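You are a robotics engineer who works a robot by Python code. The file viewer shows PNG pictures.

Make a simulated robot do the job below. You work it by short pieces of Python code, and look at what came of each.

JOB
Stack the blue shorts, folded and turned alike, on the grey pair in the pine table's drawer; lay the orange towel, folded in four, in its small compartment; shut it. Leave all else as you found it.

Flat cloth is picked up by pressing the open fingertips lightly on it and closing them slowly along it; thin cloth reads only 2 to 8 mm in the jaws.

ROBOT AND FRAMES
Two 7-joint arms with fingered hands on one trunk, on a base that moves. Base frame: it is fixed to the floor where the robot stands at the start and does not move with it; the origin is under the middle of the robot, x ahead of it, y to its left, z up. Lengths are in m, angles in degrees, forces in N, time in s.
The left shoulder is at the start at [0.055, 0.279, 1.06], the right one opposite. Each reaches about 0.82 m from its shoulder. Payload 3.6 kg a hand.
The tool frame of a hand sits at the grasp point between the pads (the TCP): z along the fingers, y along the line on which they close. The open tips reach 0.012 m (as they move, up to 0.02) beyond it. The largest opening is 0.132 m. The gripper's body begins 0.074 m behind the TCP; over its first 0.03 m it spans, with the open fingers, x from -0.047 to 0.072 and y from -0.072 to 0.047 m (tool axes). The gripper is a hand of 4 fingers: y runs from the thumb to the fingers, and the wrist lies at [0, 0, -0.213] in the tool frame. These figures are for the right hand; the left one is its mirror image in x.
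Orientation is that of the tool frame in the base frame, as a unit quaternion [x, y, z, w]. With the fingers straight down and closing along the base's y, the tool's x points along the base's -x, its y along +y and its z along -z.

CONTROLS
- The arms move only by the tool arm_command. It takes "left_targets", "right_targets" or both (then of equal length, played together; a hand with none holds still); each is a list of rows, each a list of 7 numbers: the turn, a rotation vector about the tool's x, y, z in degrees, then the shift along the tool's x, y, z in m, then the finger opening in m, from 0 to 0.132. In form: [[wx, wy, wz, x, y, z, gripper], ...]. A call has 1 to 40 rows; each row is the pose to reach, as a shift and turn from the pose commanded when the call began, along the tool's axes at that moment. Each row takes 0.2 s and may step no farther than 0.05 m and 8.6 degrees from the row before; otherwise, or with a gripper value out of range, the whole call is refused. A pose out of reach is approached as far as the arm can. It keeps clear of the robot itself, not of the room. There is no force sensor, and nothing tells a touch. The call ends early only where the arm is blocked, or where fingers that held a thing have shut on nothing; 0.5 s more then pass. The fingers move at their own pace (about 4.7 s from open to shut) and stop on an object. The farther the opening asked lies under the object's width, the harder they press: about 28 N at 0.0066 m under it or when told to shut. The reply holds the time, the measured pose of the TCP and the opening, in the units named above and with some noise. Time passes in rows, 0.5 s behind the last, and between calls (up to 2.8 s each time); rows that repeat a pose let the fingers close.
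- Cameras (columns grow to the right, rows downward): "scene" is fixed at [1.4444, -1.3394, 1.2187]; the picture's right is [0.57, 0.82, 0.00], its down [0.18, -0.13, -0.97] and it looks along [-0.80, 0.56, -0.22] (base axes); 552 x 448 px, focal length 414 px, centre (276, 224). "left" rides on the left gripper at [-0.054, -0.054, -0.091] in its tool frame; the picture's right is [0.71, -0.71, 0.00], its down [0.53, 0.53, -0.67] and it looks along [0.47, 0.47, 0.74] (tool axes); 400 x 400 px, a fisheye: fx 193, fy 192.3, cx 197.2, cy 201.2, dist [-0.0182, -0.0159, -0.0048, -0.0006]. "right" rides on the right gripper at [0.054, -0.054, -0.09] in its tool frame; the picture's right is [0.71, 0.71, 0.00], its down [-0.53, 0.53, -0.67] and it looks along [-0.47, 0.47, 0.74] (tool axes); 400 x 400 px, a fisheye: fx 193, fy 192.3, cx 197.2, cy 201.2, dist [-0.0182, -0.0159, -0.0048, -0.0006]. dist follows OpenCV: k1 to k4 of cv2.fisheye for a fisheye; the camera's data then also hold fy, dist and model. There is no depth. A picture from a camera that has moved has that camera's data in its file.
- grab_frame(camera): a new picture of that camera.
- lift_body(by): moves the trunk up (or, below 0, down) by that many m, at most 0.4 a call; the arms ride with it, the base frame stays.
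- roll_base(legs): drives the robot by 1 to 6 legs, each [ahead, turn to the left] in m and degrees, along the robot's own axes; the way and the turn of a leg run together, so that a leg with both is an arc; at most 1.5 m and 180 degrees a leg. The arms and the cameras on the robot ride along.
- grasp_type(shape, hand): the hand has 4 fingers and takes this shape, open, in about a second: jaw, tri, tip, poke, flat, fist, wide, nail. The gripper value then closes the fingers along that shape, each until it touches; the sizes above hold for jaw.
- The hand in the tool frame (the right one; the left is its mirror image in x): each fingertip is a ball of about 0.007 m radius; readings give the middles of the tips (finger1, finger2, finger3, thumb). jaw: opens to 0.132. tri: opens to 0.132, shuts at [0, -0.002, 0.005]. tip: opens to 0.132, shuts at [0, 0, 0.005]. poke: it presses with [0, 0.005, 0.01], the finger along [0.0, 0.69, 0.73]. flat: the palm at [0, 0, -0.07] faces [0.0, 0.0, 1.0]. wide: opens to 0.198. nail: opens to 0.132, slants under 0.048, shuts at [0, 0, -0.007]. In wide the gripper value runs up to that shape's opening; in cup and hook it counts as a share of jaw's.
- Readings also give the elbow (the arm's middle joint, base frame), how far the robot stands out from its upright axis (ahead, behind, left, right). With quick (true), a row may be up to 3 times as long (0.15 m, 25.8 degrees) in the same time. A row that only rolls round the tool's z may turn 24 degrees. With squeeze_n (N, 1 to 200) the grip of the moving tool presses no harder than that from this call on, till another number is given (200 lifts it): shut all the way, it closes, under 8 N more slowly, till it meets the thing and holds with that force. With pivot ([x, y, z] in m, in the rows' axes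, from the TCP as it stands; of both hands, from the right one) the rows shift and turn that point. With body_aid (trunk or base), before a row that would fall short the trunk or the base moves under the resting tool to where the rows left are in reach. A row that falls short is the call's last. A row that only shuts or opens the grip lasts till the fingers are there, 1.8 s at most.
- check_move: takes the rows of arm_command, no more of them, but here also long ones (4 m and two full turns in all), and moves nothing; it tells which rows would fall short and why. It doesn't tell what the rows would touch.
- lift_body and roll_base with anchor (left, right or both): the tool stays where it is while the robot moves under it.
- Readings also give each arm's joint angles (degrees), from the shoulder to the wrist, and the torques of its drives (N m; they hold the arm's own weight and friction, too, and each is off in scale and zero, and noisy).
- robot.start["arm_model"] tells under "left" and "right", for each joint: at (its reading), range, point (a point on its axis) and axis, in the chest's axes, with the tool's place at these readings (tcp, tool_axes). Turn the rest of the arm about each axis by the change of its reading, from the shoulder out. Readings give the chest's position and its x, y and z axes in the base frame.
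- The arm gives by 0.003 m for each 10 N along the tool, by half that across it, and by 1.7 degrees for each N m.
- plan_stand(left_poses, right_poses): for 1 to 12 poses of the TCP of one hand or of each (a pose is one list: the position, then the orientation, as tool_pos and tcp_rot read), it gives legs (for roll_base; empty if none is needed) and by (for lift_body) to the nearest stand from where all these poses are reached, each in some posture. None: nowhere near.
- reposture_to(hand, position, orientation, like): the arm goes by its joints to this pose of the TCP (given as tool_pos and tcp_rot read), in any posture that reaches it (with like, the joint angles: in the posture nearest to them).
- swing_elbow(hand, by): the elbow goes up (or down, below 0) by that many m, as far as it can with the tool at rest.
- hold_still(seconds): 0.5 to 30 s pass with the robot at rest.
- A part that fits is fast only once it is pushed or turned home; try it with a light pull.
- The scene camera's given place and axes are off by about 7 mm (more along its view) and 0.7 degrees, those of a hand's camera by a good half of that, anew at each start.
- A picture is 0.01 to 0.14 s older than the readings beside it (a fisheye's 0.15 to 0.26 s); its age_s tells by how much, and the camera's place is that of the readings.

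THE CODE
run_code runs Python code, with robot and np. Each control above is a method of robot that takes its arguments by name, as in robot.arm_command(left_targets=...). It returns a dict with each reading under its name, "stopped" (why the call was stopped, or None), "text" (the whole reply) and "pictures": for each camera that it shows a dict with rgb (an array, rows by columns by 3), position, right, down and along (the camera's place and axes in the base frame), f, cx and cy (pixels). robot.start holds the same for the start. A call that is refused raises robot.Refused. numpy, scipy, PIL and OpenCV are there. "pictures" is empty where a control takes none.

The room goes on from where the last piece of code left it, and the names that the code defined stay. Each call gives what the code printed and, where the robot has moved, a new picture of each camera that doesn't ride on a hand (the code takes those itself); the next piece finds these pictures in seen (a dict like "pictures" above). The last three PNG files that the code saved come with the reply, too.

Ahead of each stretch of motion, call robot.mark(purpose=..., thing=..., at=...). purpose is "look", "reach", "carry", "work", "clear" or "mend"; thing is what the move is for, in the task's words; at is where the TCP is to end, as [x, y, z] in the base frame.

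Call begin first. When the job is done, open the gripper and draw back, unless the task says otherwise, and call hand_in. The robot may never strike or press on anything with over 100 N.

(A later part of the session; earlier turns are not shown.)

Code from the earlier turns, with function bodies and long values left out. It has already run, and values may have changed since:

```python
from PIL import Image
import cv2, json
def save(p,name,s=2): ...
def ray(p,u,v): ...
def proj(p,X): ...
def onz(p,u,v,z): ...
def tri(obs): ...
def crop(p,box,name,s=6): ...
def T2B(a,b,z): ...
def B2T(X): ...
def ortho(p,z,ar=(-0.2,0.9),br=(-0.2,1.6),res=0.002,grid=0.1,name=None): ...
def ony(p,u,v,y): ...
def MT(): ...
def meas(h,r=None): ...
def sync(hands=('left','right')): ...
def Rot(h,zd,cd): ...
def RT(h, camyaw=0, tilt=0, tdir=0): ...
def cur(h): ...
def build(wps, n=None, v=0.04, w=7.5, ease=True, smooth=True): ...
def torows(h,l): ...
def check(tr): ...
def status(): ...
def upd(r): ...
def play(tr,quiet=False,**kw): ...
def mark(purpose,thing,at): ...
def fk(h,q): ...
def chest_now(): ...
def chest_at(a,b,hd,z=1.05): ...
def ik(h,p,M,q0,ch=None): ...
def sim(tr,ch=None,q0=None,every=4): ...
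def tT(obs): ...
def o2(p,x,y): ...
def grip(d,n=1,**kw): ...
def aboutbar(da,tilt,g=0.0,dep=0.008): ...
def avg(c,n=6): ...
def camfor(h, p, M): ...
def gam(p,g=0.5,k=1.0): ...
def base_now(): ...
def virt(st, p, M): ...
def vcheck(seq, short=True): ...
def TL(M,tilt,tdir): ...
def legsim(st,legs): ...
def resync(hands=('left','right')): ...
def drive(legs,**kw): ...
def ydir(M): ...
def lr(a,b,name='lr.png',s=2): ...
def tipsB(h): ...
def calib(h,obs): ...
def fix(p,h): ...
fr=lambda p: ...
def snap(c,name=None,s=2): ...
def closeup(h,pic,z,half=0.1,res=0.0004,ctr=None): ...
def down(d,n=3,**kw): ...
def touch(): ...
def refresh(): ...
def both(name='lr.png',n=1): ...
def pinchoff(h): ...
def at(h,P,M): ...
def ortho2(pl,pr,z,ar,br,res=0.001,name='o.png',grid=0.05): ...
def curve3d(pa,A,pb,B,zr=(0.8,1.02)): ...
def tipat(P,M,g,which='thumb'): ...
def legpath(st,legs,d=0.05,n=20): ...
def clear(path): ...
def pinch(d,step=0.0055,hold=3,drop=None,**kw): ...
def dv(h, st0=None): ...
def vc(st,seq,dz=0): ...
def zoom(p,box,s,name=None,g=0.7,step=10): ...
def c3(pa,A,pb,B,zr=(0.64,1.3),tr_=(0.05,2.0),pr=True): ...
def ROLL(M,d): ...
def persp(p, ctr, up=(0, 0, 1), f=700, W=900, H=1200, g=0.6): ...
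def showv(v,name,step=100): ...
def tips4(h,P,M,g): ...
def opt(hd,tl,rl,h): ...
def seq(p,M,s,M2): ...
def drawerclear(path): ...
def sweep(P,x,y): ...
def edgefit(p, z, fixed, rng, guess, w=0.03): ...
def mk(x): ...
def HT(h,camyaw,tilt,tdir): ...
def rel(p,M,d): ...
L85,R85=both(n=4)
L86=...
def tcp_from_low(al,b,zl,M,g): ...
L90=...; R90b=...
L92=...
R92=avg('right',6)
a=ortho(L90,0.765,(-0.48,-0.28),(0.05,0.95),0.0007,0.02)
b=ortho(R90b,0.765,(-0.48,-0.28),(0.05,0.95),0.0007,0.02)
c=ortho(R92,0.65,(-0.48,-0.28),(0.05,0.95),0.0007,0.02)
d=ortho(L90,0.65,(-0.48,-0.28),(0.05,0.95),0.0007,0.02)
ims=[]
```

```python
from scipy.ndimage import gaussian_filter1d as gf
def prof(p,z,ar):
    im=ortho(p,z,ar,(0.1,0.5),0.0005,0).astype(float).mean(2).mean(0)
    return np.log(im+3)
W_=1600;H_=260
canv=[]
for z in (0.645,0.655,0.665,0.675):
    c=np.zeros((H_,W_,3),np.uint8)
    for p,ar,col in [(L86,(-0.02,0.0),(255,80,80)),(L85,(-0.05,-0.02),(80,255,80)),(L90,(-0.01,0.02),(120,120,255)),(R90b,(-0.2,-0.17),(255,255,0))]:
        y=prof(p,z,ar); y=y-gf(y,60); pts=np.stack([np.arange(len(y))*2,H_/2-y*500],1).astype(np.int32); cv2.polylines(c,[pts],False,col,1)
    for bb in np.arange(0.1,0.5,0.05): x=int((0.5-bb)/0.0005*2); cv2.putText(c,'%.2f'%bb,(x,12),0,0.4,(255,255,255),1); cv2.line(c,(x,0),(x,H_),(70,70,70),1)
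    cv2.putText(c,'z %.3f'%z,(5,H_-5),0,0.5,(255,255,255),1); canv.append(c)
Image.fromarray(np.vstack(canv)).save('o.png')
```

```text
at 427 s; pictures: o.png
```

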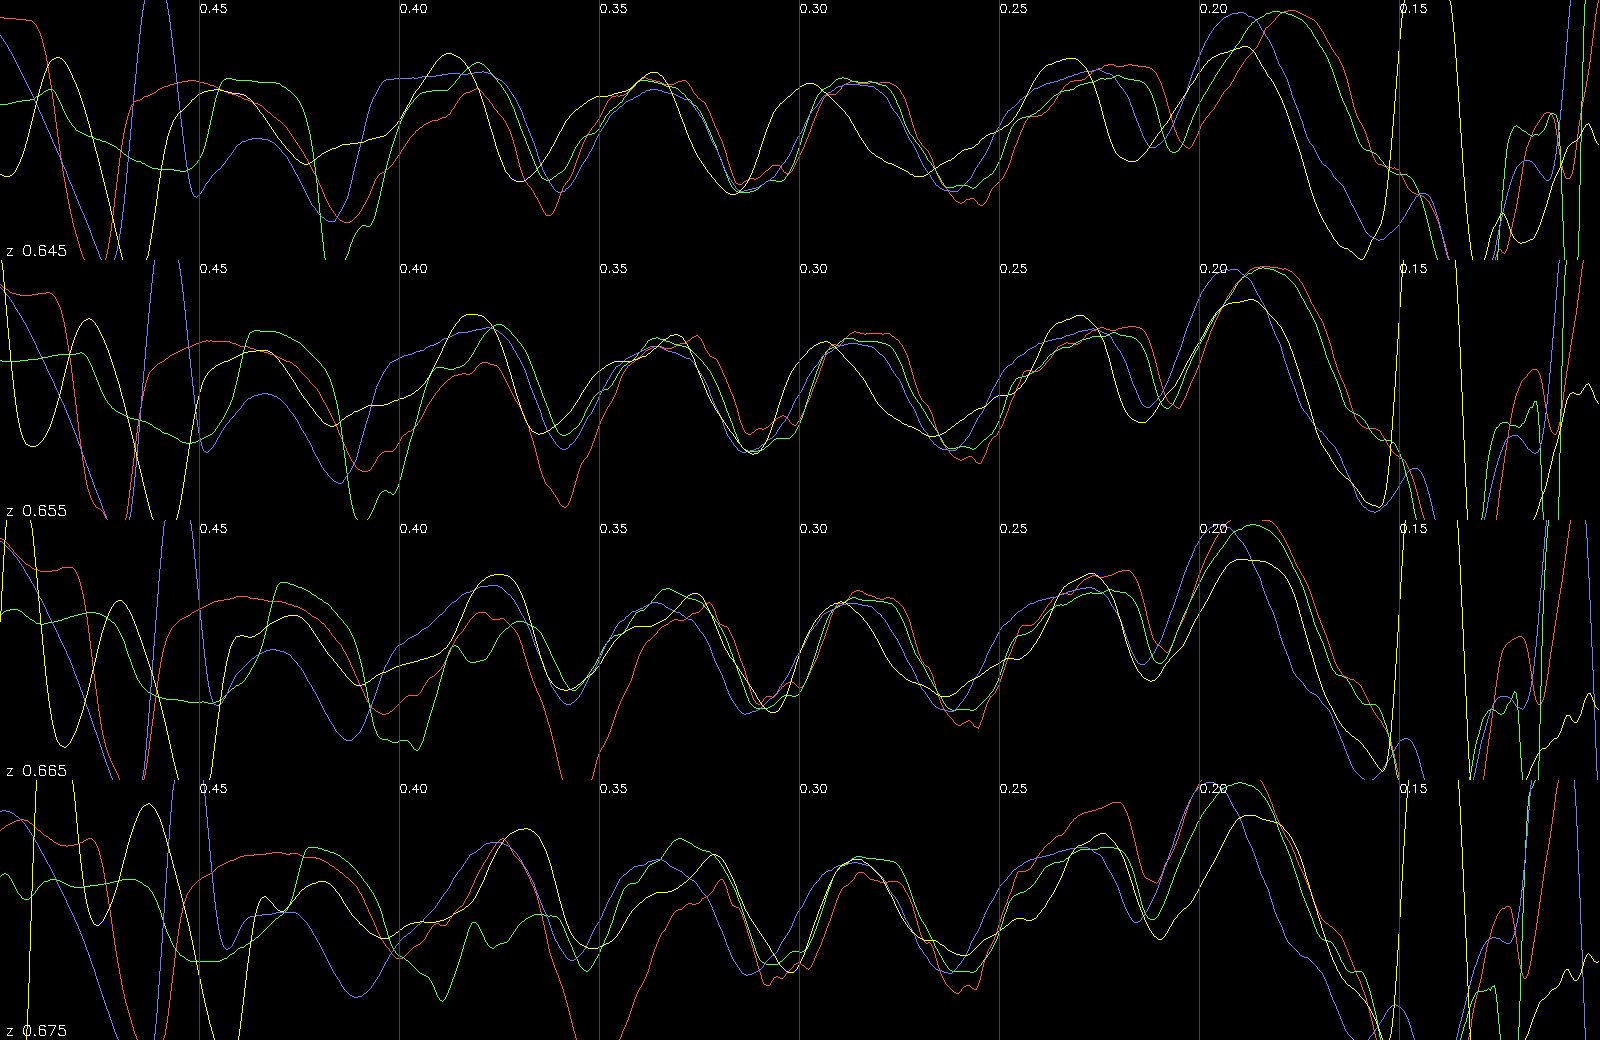

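```python
full=[((-0.125,0.295,0.876),RT('left',4,46,4),0),((-0.183,0.296,0.824),RT('left',2,40,0),0),((-0.232,0.297,0.768),RT('left',0,34,-3),0),((-0.268,0.297,0.70),RT('left',0,29,-6),0)]
trf=build({'left':full},v=0.018,w=5); sim(trf,every=4); check(trf)
tr=build({'left':full[:3]},v=0.018,w=5)
r=check(tr)
if 'every row' in r['text']:
    play(tr)
    L93,R93=both(n=4)
    zoom(R93,(160,60,260,170),9,'z.png',g=0.8)
    ortho(R93,0.685,(-0.42,0.0),(0.08,0.5),0.0006,0.05,'o.png')
```

```text
left 0 [-0.092  0.294  0.919] [ 119.   36. -134.   77. -152.  -37.   37.] e 0.0 0.0 elb [-0.39  0.07  1.21]
left 4 [-0.134  0.295  0.867] [ 115.   36. -137.   75. -156.  -39.   34.] e 0.0 0.0 elb [-0.4   0.08  1.18]
left 8 [-0.187  0.296  0.82 ] [ 111.   36. -141.   71. -159.  -43.   32.] e 0.0 0.0 elb [-0.41  0.08  1.16]
left 12 [-0.233  0.297  0.766] [ 105.   35. -145.   66. -162.  -46.   29.] e 0.0 0.0 elb [-0.41  0.09  1.13]
left 16 [-0.265  0.297  0.707] [  97.   34. -145.   60. -162.  -45.   25.] e 1.9 3.1 elb [-0.42  0.1   1.08]
left 17 [-0.268  0.297  0.7  ] [  96.   33. -145.   59. -162.  -45.   24.] e 2.0 3.4 elb [-0.42  0.1   1.08]
every row is in reach
left fingertips at the last pose, as now bent (base frame): [[0.45, -0.31, 0.698], [0.442, -0.318, 0.69], [0.447, -0.328, 0.691], [0.457, -0.323, 0.699]]
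every row is in reach
left fingertips at the last pose, as now bent (base frame): [[0.481, -0.291, 0.767], [0.474, -0.298, 0.758], [0.478, -0.309, 0.759], [0.488, -0.305, 0.768]]
left T [-0.2323  0.2969  0.7683] err [-0.0003 -0.0001  0.0003] rerr 0.3 gap 0.0011 q [106.3, 34.8, -145.3, 67.0, -161.2, -45.5, 28.6] elb [-0.4088  0.0911  1.1359]
right T [0.1187 0.1302 0.9979] err [-0.0003  0.001  -0.0004] rerr 0.2 gap 0.029 q [82.0, 95.6, -76.2, 126.8, -33.4, 27.5, -98.3] elb [ 0.4763 -0.1608  1.1441]
base [-0.0943 -0.2856] hd 86.9 chest [-0.0949 -0.2683  1.0524] t 430.0
at 430 s; pictures: scene, lr.png, z.png, o.png
```

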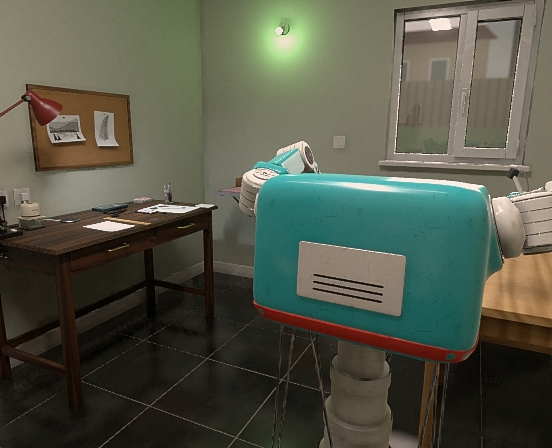

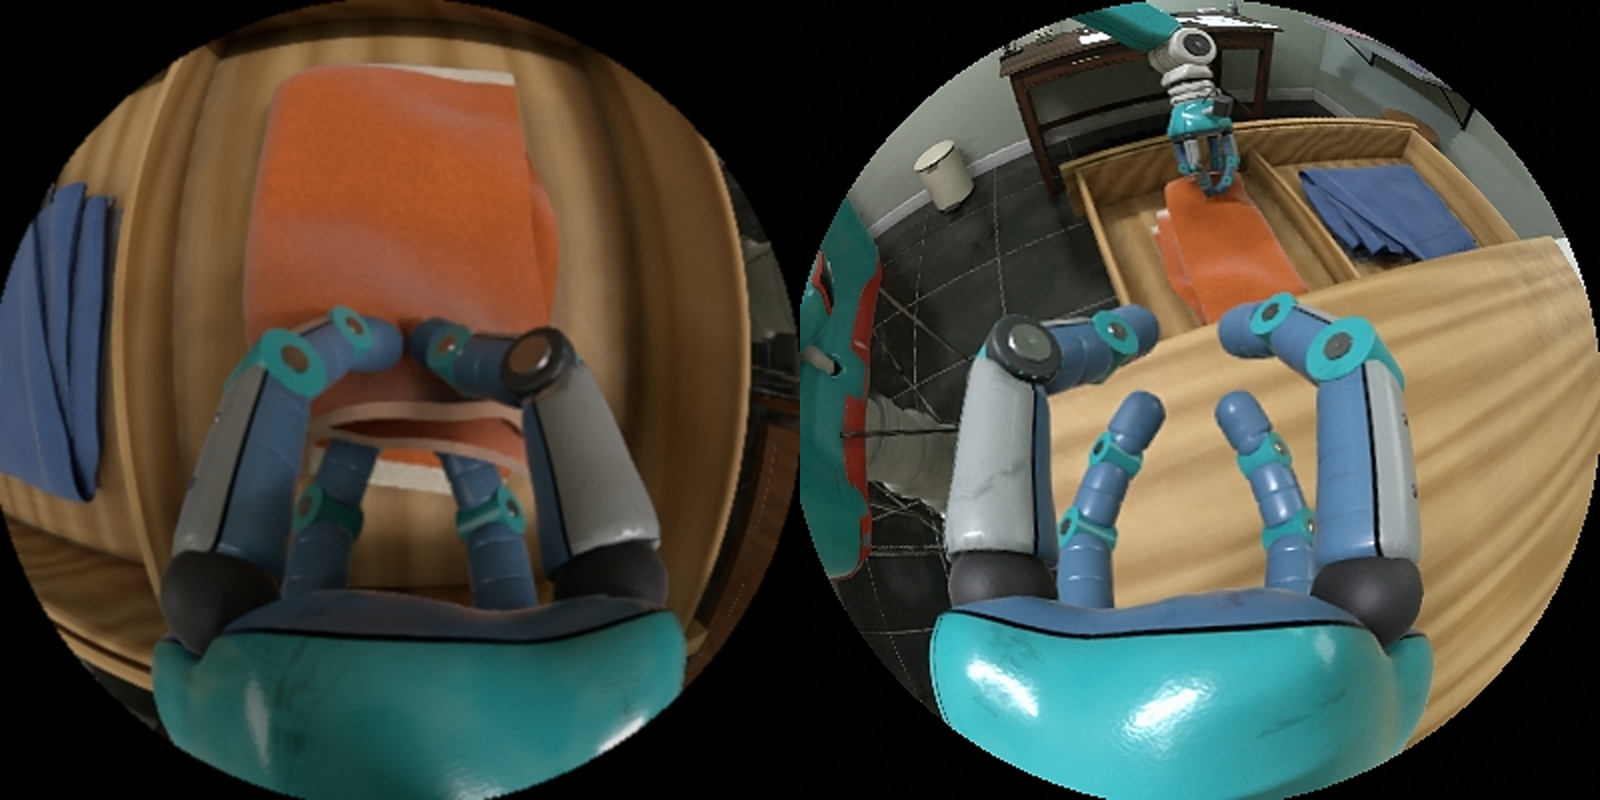

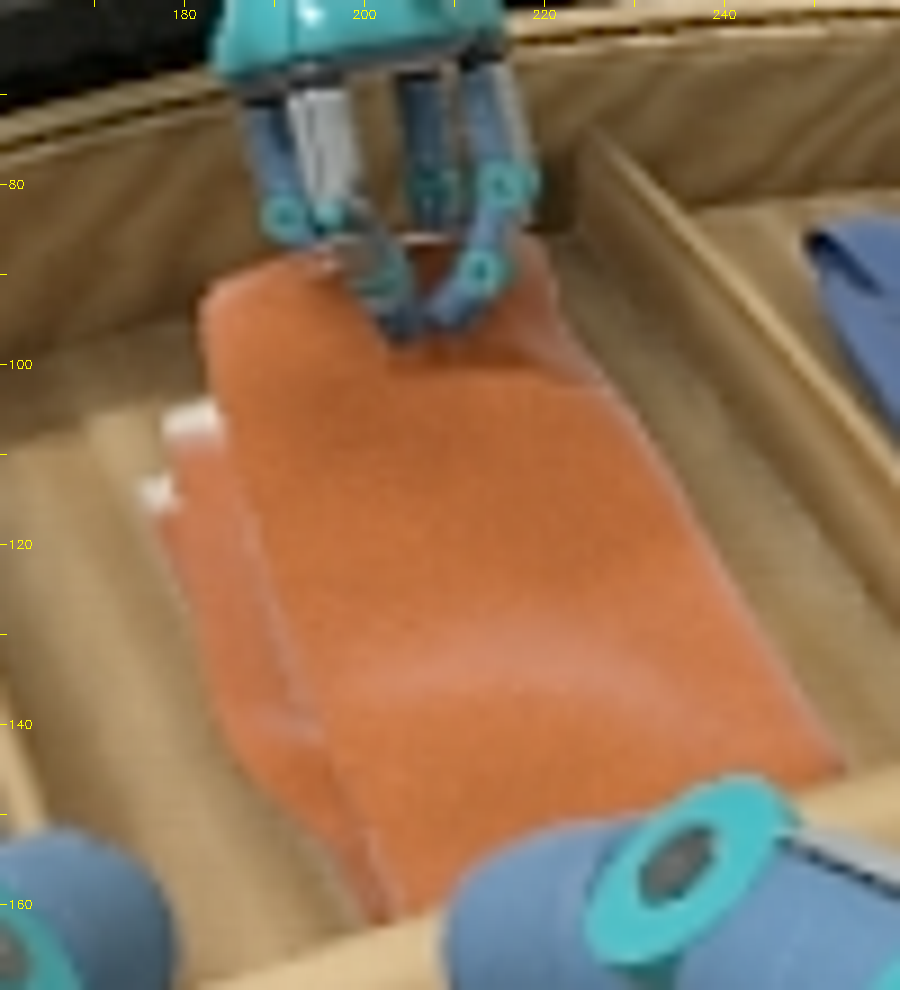

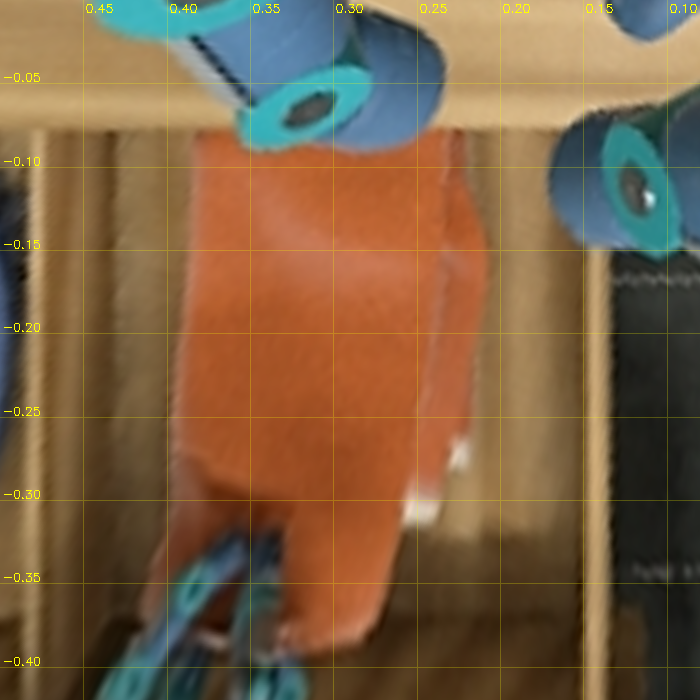

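```python
for z in (0.68,0.69):
    print(z,'L band outer',[np.round(B2T(onz(L93,u,v,z)),3) for u,v in [(186,243),(205,245),(224,247.5)]])
    print(z,'R band outer',[np.round(B2T(onz(R92,u,v,z)),3) for u,v in [(177.5,105),(195,102),(209,99),(175,113)]])
a=ortho(L93,0.69,(-0.36,0.02),(0.15,0.45),0.0005,0.02)
Image.fromarray((255*(a/255.)**0.8).astype(np.uint8)).save('o.png')
zoom(L93,(120,150,290,270),7,'z.png');
```

```text
0.68 L band outer [array([-0.296,  0.31 ,  0.68 ]), array([-0.299,  0.289,  0.68 ]), array([-0.302,  0.268,  0.68 ])]
0.68 R band outer [array([-0.322,  0.241,  0.68 ]), array([-0.314,  0.3  ,  0.68 ]), array([-0.312,  0.35 ,  0.68 ]), array([-0.287,  0.221,  0.68 ])]
0.69 L band outer [array([-0.293,  0.309,  0.69 ]), array([-0.295,  0.29 ,  0.69 ]), array([-0.298,  0.27 ,  0.69 ])]
0.69 R band outer [array([-0.311,  0.238,  0.69 ]), array([-0.302,  0.295,  0.69 ]), array([-0.301,  0.344,  0.69 ]), array([-0.276,  0.219,  0.69 ])]
at 430 s; pictures: o.png, z.png
```

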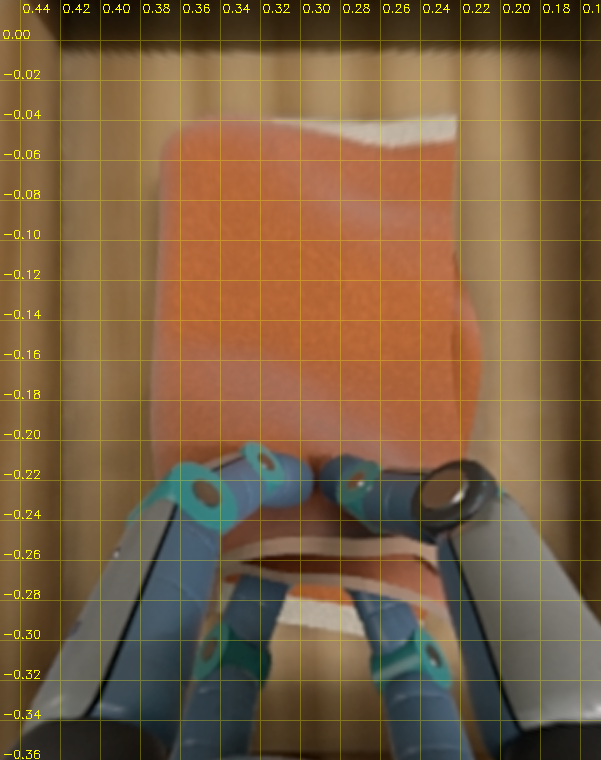

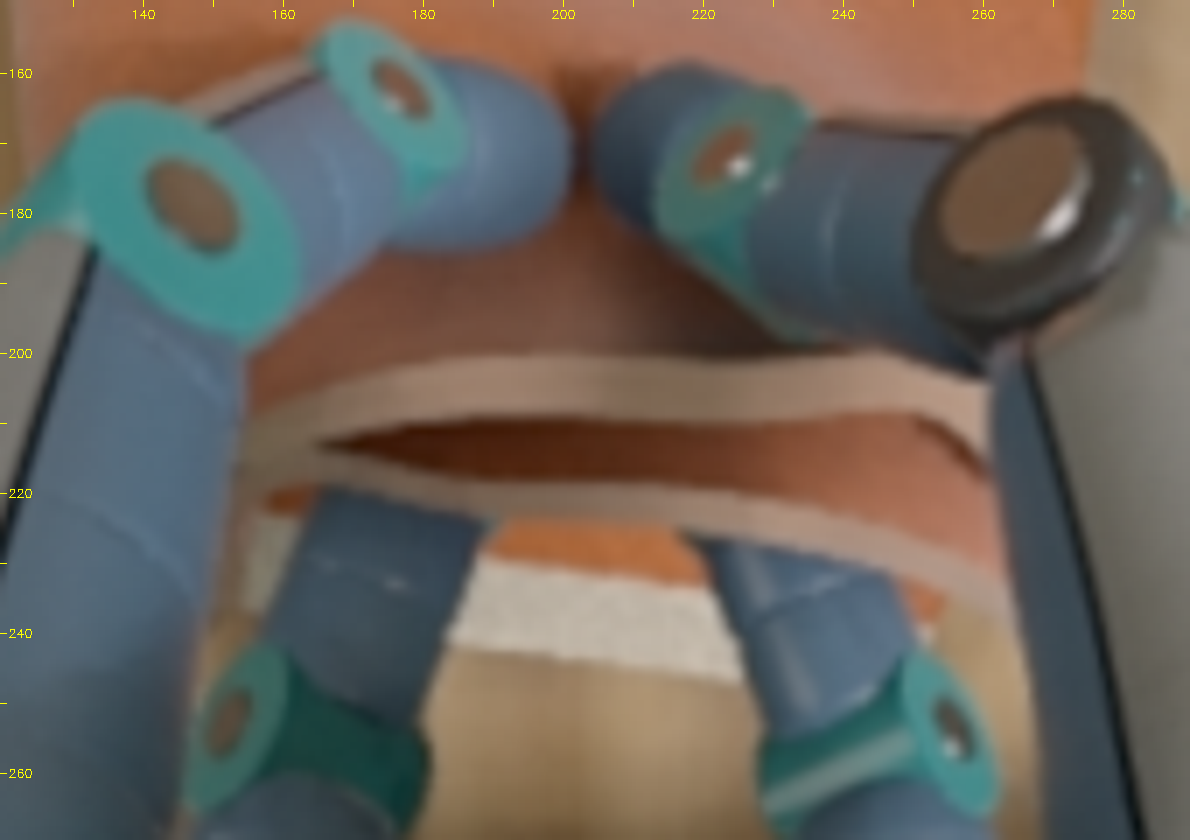

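```python
MF=RT('left',-2,31,-8)
tr=build({'left':[((-0.252,0.296,0.735),RT('left',-1,32,-6),0),((-0.263,0.295,0.704),MF,0)]},v=0.013,w=4)
sim(tr,every=3)
r=check(tr)
if 'every row' in r['text']:
    play(tr); touch()
    L94,R94=both(n=4)
    zoom(R94,(160,60,260,170),9,'z.png',g=0.8)
```

```text
left 0 [-0.235  0.297  0.764] [ 105.   35. -145.   66. -162.  -46.   28.] e 0.0 0.0 elb [-0.41  0.09  1.13]
left 3 [-0.251  0.296  0.738] [ 101.   34. -145.   63. -162.  -47.   26.] e 1.0 1.5 elb [-0.41  0.09  1.11]
left 6 [-0.262  0.295  0.708] [  97.   33. -145.   58. -162.  -48.   24.] e 1.2 2.1 elb [-0.41  0.1   1.08]
left 7 [-0.263  0.295  0.704] [  96.   33. -145.   57. -162.  -48.   23.] e 1.3 2.2 elb [-0.41  0.1   1.08]
every row is in reach
left fingertips at the last pose, as now bent (base frame): [[0.455, -0.309, 0.702], [0.448, -0.316, 0.694], [0.452, -0.327, 0.695], [0.463, -0.323, 0.703]]
left T [-0.2632  0.2948  0.7049] err [-0.0002 -0.0002  0.0009] rerr 0.3 gap 0.0011 q [97.4, 31.8, -146.5, 57.7, -162.6, -48.5, 24.9] elb [-0.4088  0.0966  1.083 ]
right T [0.1186 0.13   0.998 ] err [-0.0004  0.0008 -0.0003] rerr 0.2 gap 0.029 q [82.0, 95.6, -76.2, 126.8, -33.4, 27.5, -98.3] elb [ 0.4763 -0.1608  1.1441]
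base [-0.0943 -0.2856] hd 86.9 chest [-0.095  -0.2684  1.0524] t 431.9
left z 0.7049 err [-0.2 -0.2  0.9] rerr 0.3 gap 0.0011 tips [[-0.0111, 0.0, 0.0056], [-0.0006, 0.0077, 0.008], [0.0095, 0.0006, 0.0073], [0.0006, -0.0114, 0.0069]] tq [17.31, 4.25, 2.28, -3.03, 0.19, -0.19, -0.13]
right z 0.9980 err [-0.4  0.8 -0.3] rerr 0.2 gap 0.029 tips [[0.0213, 0.0001, 0.0056], [-0.0003, 0.0223, 0.0047], [-0.022, -0.0002, 0.0056], [0.0003, -0.0222, 0.0052]] tq [10.06, 4.54, 4.56, -1.08, 0.37, -0.4, 0.04]
at 432 s; pictures: scene, lr.png, z.png
```

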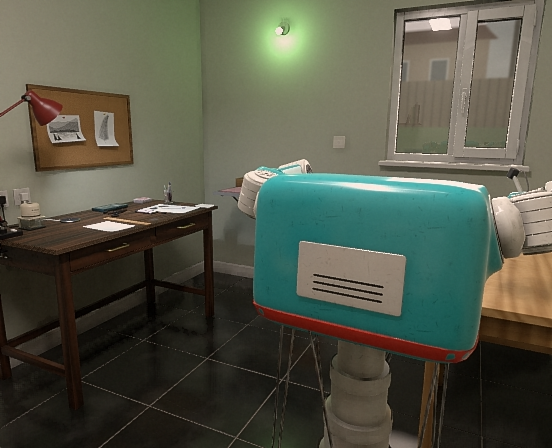

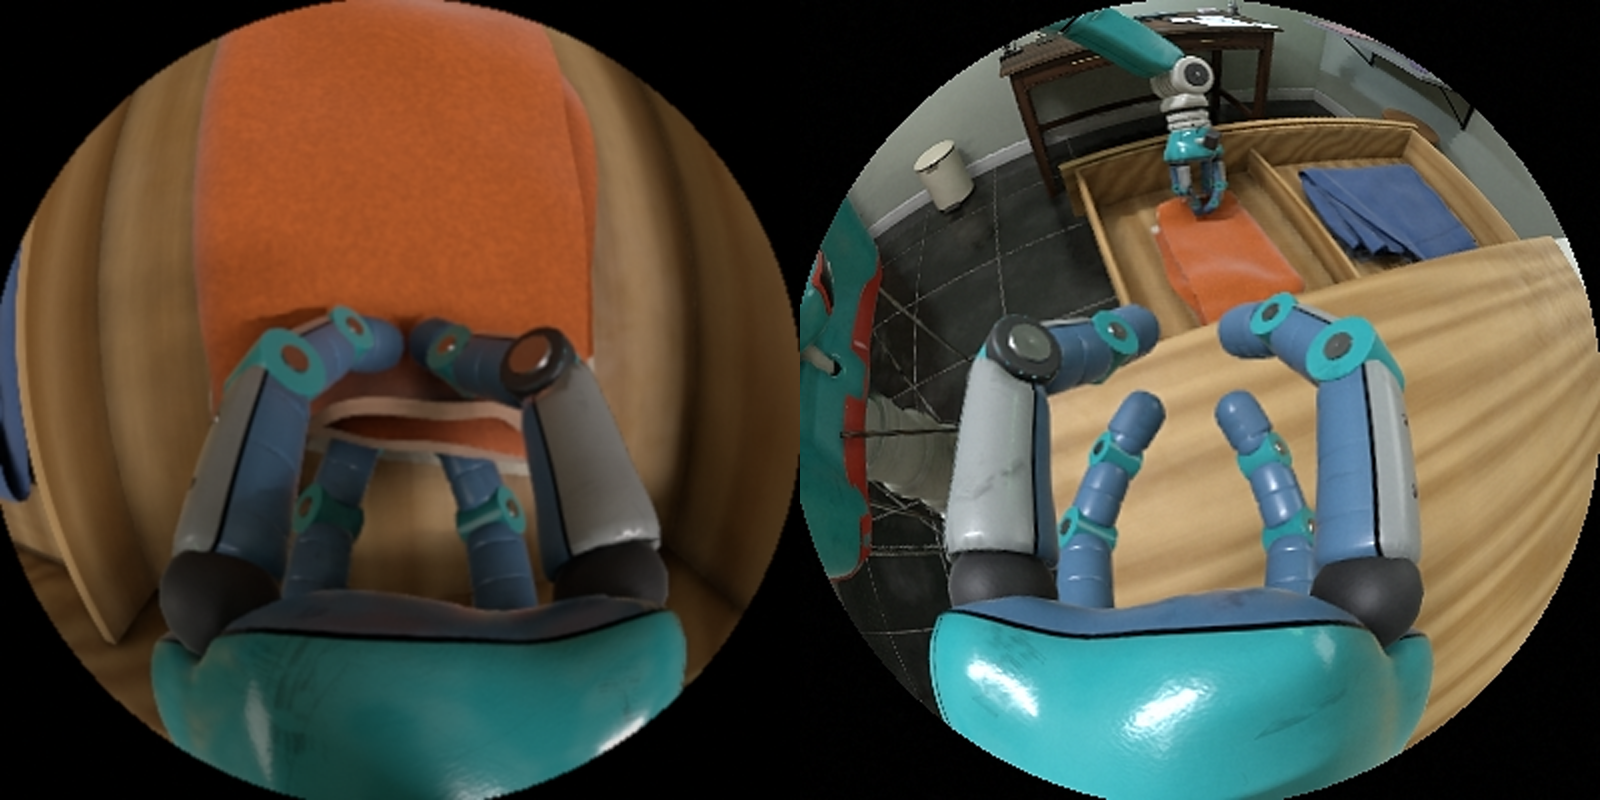

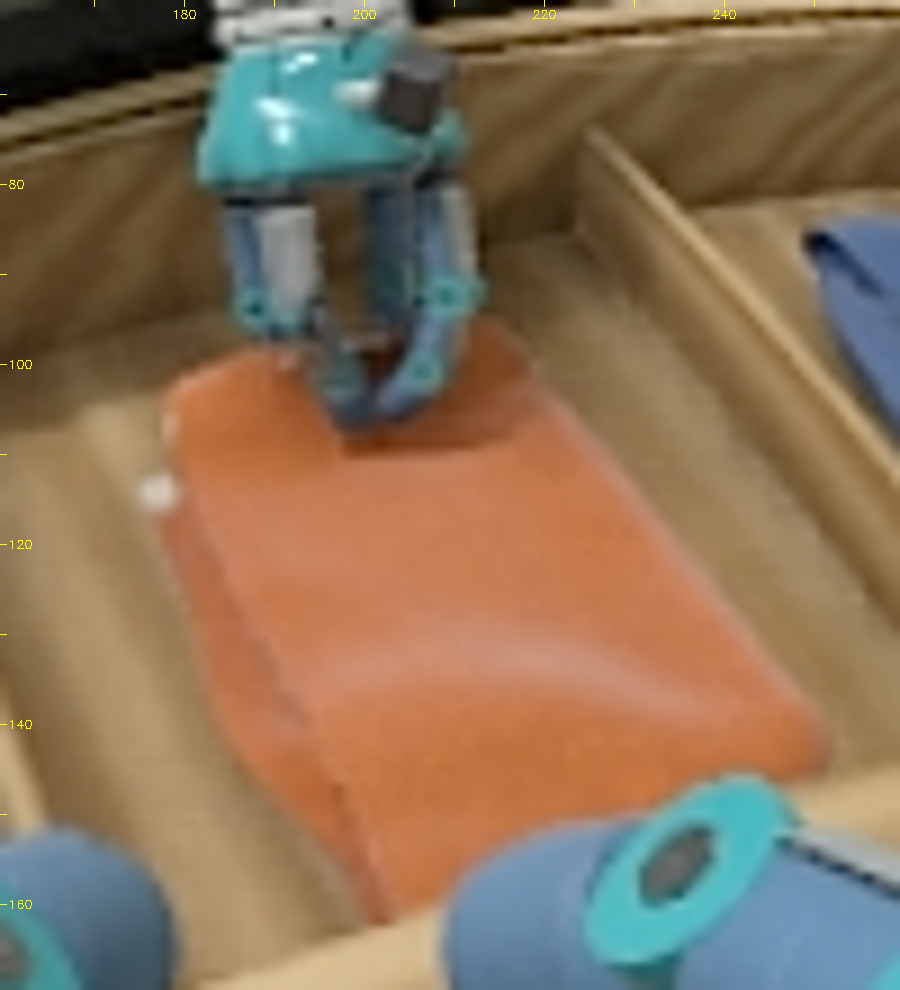

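```python
mark('clear','orange towel',(-0.29,0.295,0.83))
P0,M0,_=cur('left'); zt=M0[:,2]
rows=[(P0,M0,0.014),(P0,M0,0.02),(P0-0.002*zt,M0,0.026)]
play({'left':rows},quiet=True)
tr=build({'left':[(P0-0.03*zt+np.array([-0.003,0,-0.002]),RT('left',-2,33,-8),0.034),(P0-0.06*zt+np.array([-0.002,0,0]),RT('left',-2,36,-8),0.034),((-0.29,0.295,0.83),RT('left',0,42,-5),0.034)]},v=0.016,w=4)
r=check(tr)
if 'every row' in r['text']:
    play(tr); touch()
    L95,R95=both(n=4)
    zoom(R95,(160,60,260,170),9,'z.png',g=0.8)
    a=ortho(L95,0.695,(-0.38,0.02),(0.12,0.47),0.0005,0.02)
    Image.fromarray((255*(a/255.)**0.8).astype(np.uint8)).save('o.png')
```

```text
every row is in reach
left fingertips at the last pose, as now bent (base frame): [[0.432, -0.315, 0.835], [0.415, -0.326, 0.817], [0.428, -0.351, 0.818], [0.447, -0.339, 0.836]]
left T [-0.2902  0.2948  0.8302] err [-0.0002 -0.0002  0.0002] rerr 0.3 gap 0.0334 q [108.7, 45.7, -145.5, 67.6, -160.2, -57.2, 23.7] elb [-0.4612  0.0729  1.1599]
right T [0.1186 0.1301 0.9979] err [-0.0005  0.0009 -0.0004] rerr 0.2 gap 0.029 q [82.0, 95.6, -76.1, 126.8, -33.4, 27.5, -98.3] elb [ 0.4763 -0.1608  1.1441]
base [-0.0943 -0.2856] hd 86.9 chest [-0.0951 -0.2683  1.0524] t 436.1
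left z 0.8302 err [-0.2 -0.2  0.2] rerr 0.3 gap 0.0334 tips [[-0.024, -0.0007, 0.005], [-0.0002, 0.0241, 0.0054], [0.0233, -0.0003, 0.0044], [-0.0008, -0.0241, 0.0058]] tq [17.14, 3.84, 3.04, -2.49, 0.37, -0.14, -0.1]
right z 0.9979 err [-0.5  0.9 -0.4] rerr 0.2 gap 0.029 tips [[0.0213, 0.0001, 0.0056], [-0.0003, 0.0223, 0.0047], [-0.022, -0.0002, 0.0056], [0.0003, -0.0222, 0.0052]] tq [10.65, 5.08, 4.36, -0.81, 0.38, -0.31, 0.11]
at 436 s; pictures: scene, lr.png, z.png, o.png
```

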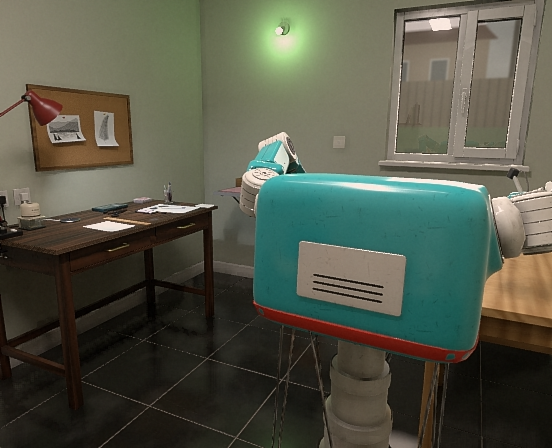

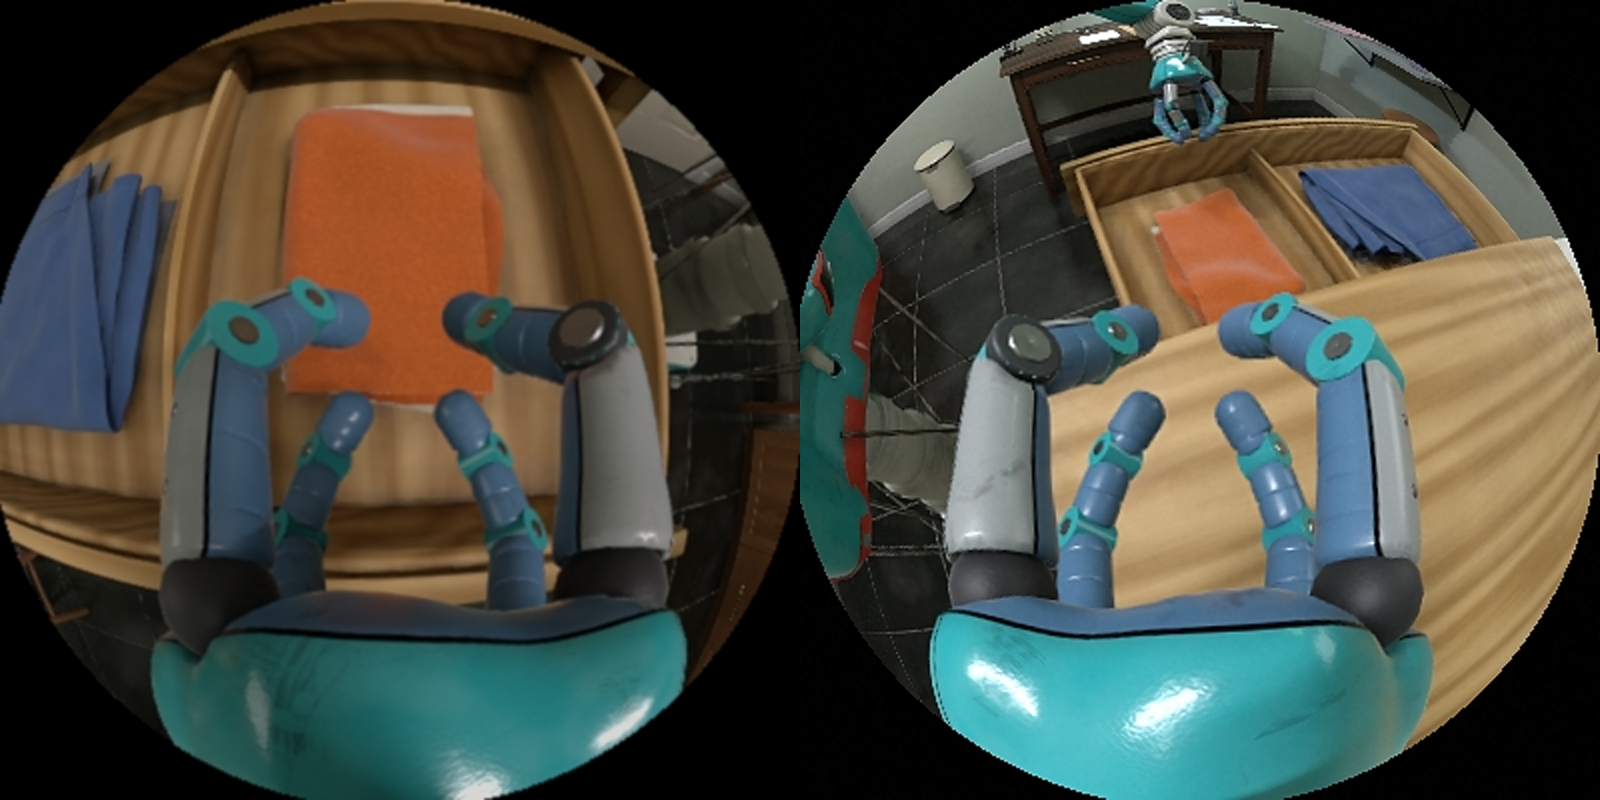

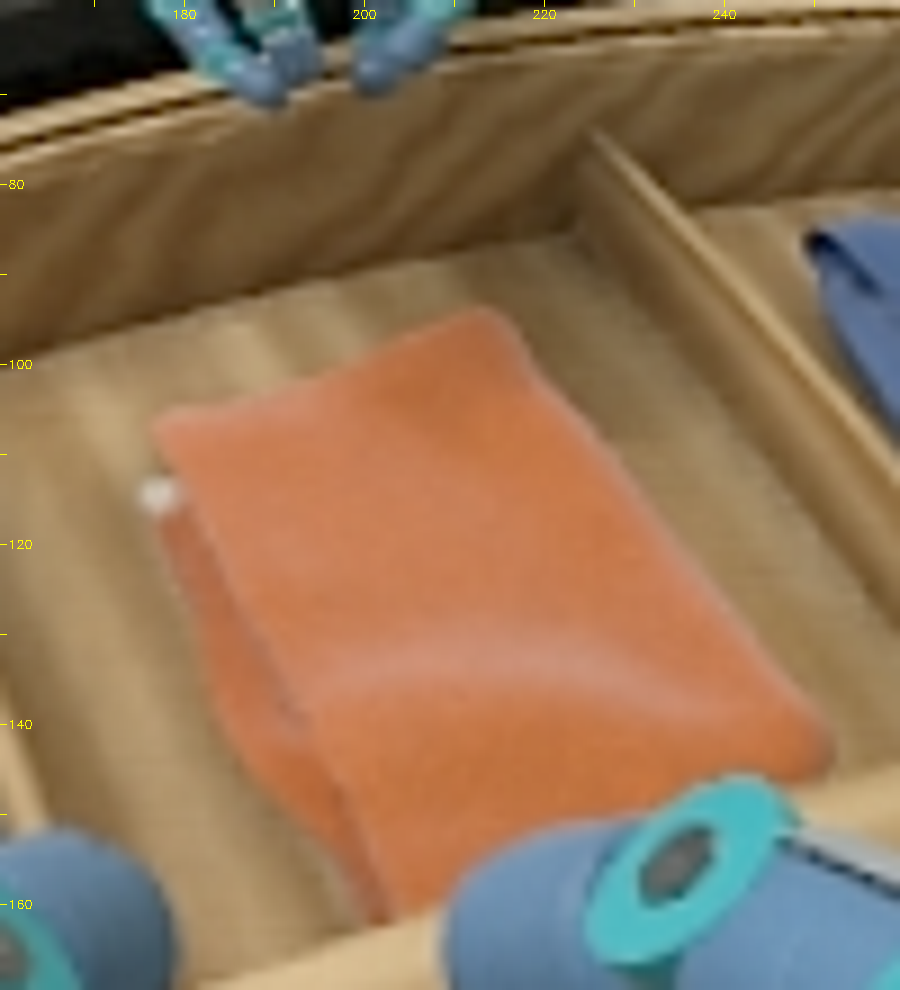

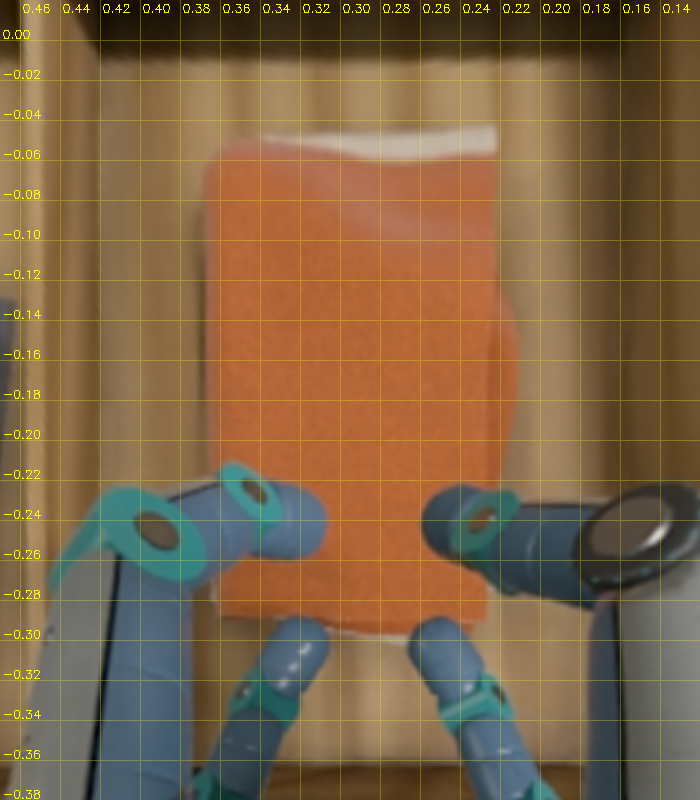

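```python
def px(p,a,b,z): return proj(p,T2B(a,b,z))
for (a_,b_),(u,v) in [((-0.287,0.36),(213,94)),((-0.29,0.227),(176.5,107))]:
    uu,vv=px(L95,a_,b_,0.695); tT([(L95,uu,vv),(R95,u,v)])
# crease end from two left pictures
uu,vv=px(L95,-0.044,0.222,0.695); u2,v2=px(L93,-0.038,0.222,0.69); tT([(L95,uu,vv),(L93,u2,v2)])
pts=[tuple(px(L95,a_,b_,0.695)) for a_,b_ in [(-0.10,0.223),(-0.13,0.223),(-0.16,0.224),(-0.2,0.226)]]
c3(L95,pts,R95,[(177,107),(183,117),(189,130),(194,140),(199,151),(203,161)],zr=(0.66,0.76))
pts=[tuple(px(L95,a_,b_,0.695)) for a_,b_ in [(-0.08,0.368),(-0.12,0.368),(-0.16,0.367),(-0.2,0.366)]]
c3(L95,pts,R95,[(215,95),(221,104),(228,110),(236,121),(244,132),(251,140)],zr=(0.66,0.76))
a=ortho(R95,0.70,(-0.42,0.0),(0.1,0.95),0.0007,0.05)
Image.fromarray((255*(a/255.)**0.7).astype(np.uint8)).save('o.png')
a=ortho(L92,0.70,(-0.42,0.05),(0.4,0.95),0.0007,0.05)
b=ortho(L90,0.70,(-0.42,0.05),(0.4,0.95),0.0007,0.05)
Image.fromarray((255*(np.hstack([a,b])/255.)**0.7).astype(np.uint8)).save('o2.png')
```

```text
[-0.2884  0.3527  0.7196] [[np.float64(1.3), np.float64(0.3)], [np.float64(0.5), np.float64(-0.1)]]
[-0.29   0.229  0.701] [[np.float64(-0.1), np.float64(-0.1)], [np.float64(-0.1), np.float64(-0.0)]]
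[-0.0153  0.2125  0.6672] [[np.float64(0.1), np.float64(0.0)], [np.float64(-0.2), np.float64(-0.1)]]
(np.float64(238.55251892202818), np.float64(75.68024154290957)) [-0.108  0.226  0.705] res 0.1
(np.float64(240.68807403685963), np.float64(90.1690688607342)) [-0.138  0.227  0.707] res 0.1
(np.float64(242.10208144415108), np.float64(106.4398763996135)) [-0.166  0.228  0.706] res 0.0
(np.float64(243.22519241647453), np.float64(130.98859930916007)) [-0.204  0.229  0.706] res 0.1
(np.float64(146.6701421320612), np.float64(66.75511263902732)) [-0.098  0.362  0.716] res 0.0
(np.float64(144.02337127119517), np.float64(85.05140214486856)) [-0.132  0.364  0.711] res 0.1
(np.float64(142.2479466527303), np.float64(106.6143202883567)) [-0.17   0.362  0.713] res 0.0
(np.float64(140.9524772687053), np.float64(131.58420323295036)) [-0.208  0.361  0.715] res 0.0
at 436 s; pictures: o.png, o2.png
```

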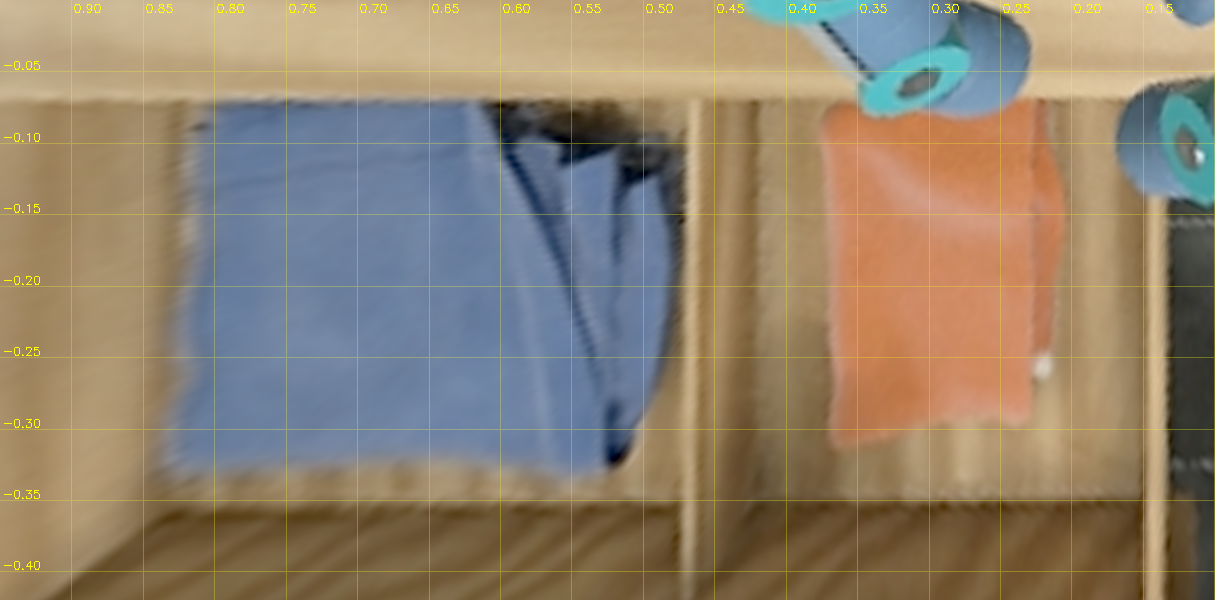

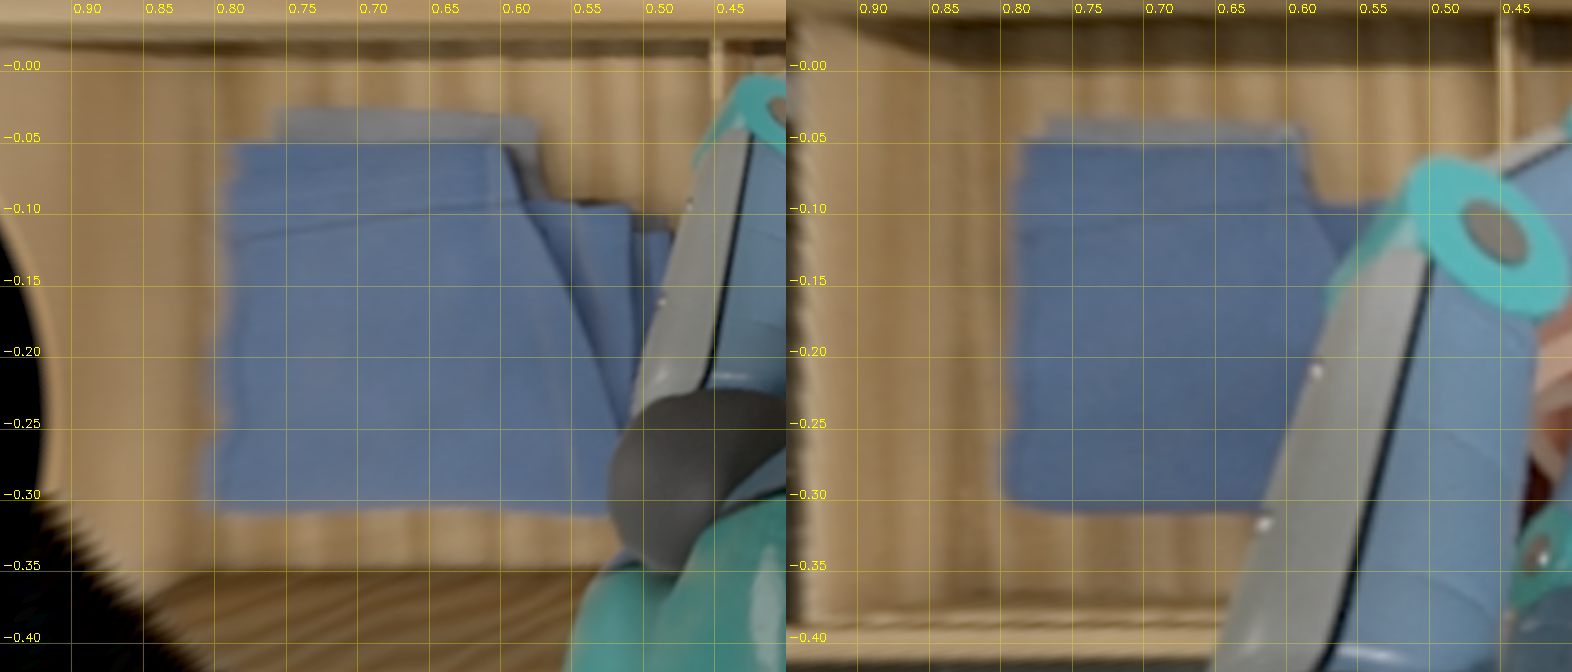

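```python
MP=RT('left',12,70,12)
app=[((-0.385,0.275,0.828),RT('left',6,54,4),0.012),((-0.44,0.255,0.79),RT('left',10,64,10),0.0),((-0.44,0.25,0.738),MP,0.0),((-0.418,0.25,0.722),MP,0.0)]
tr=build({'left':app+[((-0.03,0.25,0.722),MP,0.0)]},v=0.03,w=6)
sim(tr,every=3); check(tr)
T=tips4('left',np.zeros(3),MP,0.0); print(np.round(T,4))
```

```text
left 0 [-0.303  0.293  0.83 ] [ 107.   48. -145.   68. -160.  -58.   22.] e 0.0 0.0 elb [-0.47  0.07  1.15]
left 3 [-0.384  0.275  0.828] [ 100.   61. -142.   69. -156.  -62.   12.] e 0.0 0.0 elb [-0.54  0.04  1.13]
left 6 [-0.44   0.253  0.774] [  82.   65. -134.   62. -146.  -71.   -2.] e 0.0 0.0 elb [-0.58  0.02  1.06]
left 9 [-0.395  0.25   0.722] [  74.   58. -129.   60. -140.  -68.   -8.] e 0.0 0.0 elb [-0.56  0.03  1.02]
left 12 [-0.315  0.25   0.722] [  77.   55. -127.   71. -136.  -56.  -11.] e 0.0 0.0 elb [-0.55  0.04  1.03]
left 15 [-0.23   0.25   0.722] [  79.   50. -122.   77. -132.  -44.  -15.] e 0.0 0.0 elb [-0.52  0.06  1.02]
left 18 [-0.138  0.25   0.722] [  79.   41. -117.   78. -126.  -34.  -18.] e 0.0 0.0 elb [-0.47  0.08  1.01]
left 21 [-0.044  0.25   0.722] [  79.   30. -111.   72. -122.  -26.  -19.] e 0.0 0.0 elb [-0.42  0.09  0.99]
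left 22 [-0.03   0.25   0.722] [  79.   28. -111.   71. -122.  -25.  -19.] e 0.0 0.0 elb [-0.4   0.09  0.99]
every row is in reach
left fingertips at the last pose, as now bent (base frame): [[0.67, -0.221, 0.736], [0.661, -0.228, 0.704], [0.684, -0.253, 0.705], [0.694, -0.245, 0.736]]
[[ 0.003  -0.0044 -0.006 ]
 [ 0.001   0.0053 -0.006 ]
 [ 0.0043  0.006   0.0033]
 [ 0.0064 -0.0037  0.0033]]
at 436 s; pictures: scene
```

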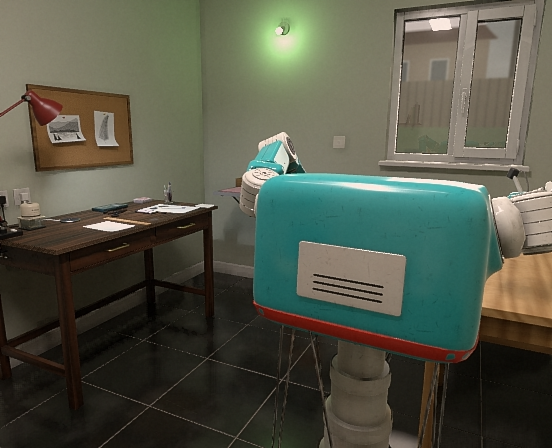

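```python
mark('reach','drawer',(-0.418,0.25,0.722))
tr=build({'left':app},v=0.028,w=6)
r=play(tr)
if not r.get('stopped'):
    mark('work','drawer',(-0.011,0.25,0.722))
    steps=np.array([4,7,12,17,22,25,27,28,28,28,28,28,27,25,23,20,16,12,8,5],float); steps*=(0.418-0.03)/steps.sum()
    rows=[(np.array([-0.418+s,0.25,0.722]),MP,0.0) for s in np.cumsum(steps)]
    r=play({'left':rows}); print(r.get('stopped')); touch()
L96,R96=both(n=3)
```

```text
left T [-0.4178  0.2489  0.722 ] err [ 0.0002 -0.0011  0.    ] rerr 0.0 gap 0.0 q [72.2, 59.6, -127.8, 57.4, -142.1, -70.8, -6.0] elb [-0.5717  0.0221  1.0161]
right T [0.1186 0.1299 0.9981] err [-0.0005  0.0007 -0.0002] rerr 0.2 gap 0.029 q [82.2, 95.6, -76.1, 126.8, -33.4, 27.6, -98.2] elb [ 0.4772 -0.1615  1.1431]
base [-0.0943 -0.2857] hd 86.9 chest [-0.0952 -0.2685  1.0517] t 438.8
left T [-0.0334  0.2497  0.7217] err [-0.0034 -0.0003 -0.0003] rerr 0.4 gap 0.0 q [77.8, 29.4, -107.9, 72.4, -124.5, -22.9, -18.5] elb [-0.4146  0.0849  0.983 ]
right T [0.1183 0.13   0.9981] err [-0.0008  0.0008 -0.0002] rerr 0.3 gap 0.029 q [82.2, 95.6, -76.1, 126.8, -33.4, 27.6, -98.2] elb [ 0.4772 -0.1615  1.1431]
base [-0.0943 -0.2856] hd 86.9 chest [-0.0955 -0.2685  1.0517] t 443.4
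None
left z 0.7217 err [-3.4 -0.3 -0.3] rerr 0.4 gap 0.0 tips [[-0.0057, 0.0006, 0.0064], [0.0002, 0.0042, 0.0061], [0.0072, -0.0006, 0.0052], [-0.0002, -0.0042, 0.0045]] tq [17.33, 1.74, 7.22, 0.72, 0.22, -0.91, -0.1]
right z 0.9981 err [-0.8  0.8 -0.2] rerr 0.3 gap 0.029 tips [[0.0213, 0.0001, 0.0056], [-0.0003, 0.0223, 0.0047], [-0.022, -0.0002, 0.0056], [0.0003, -0.0222, 0.0052]] tq [10.27, 4.79, 4.48, -1.09, 0.38, -0.39, 0.06]
at 443 s; pictures: scene, lr.png
```

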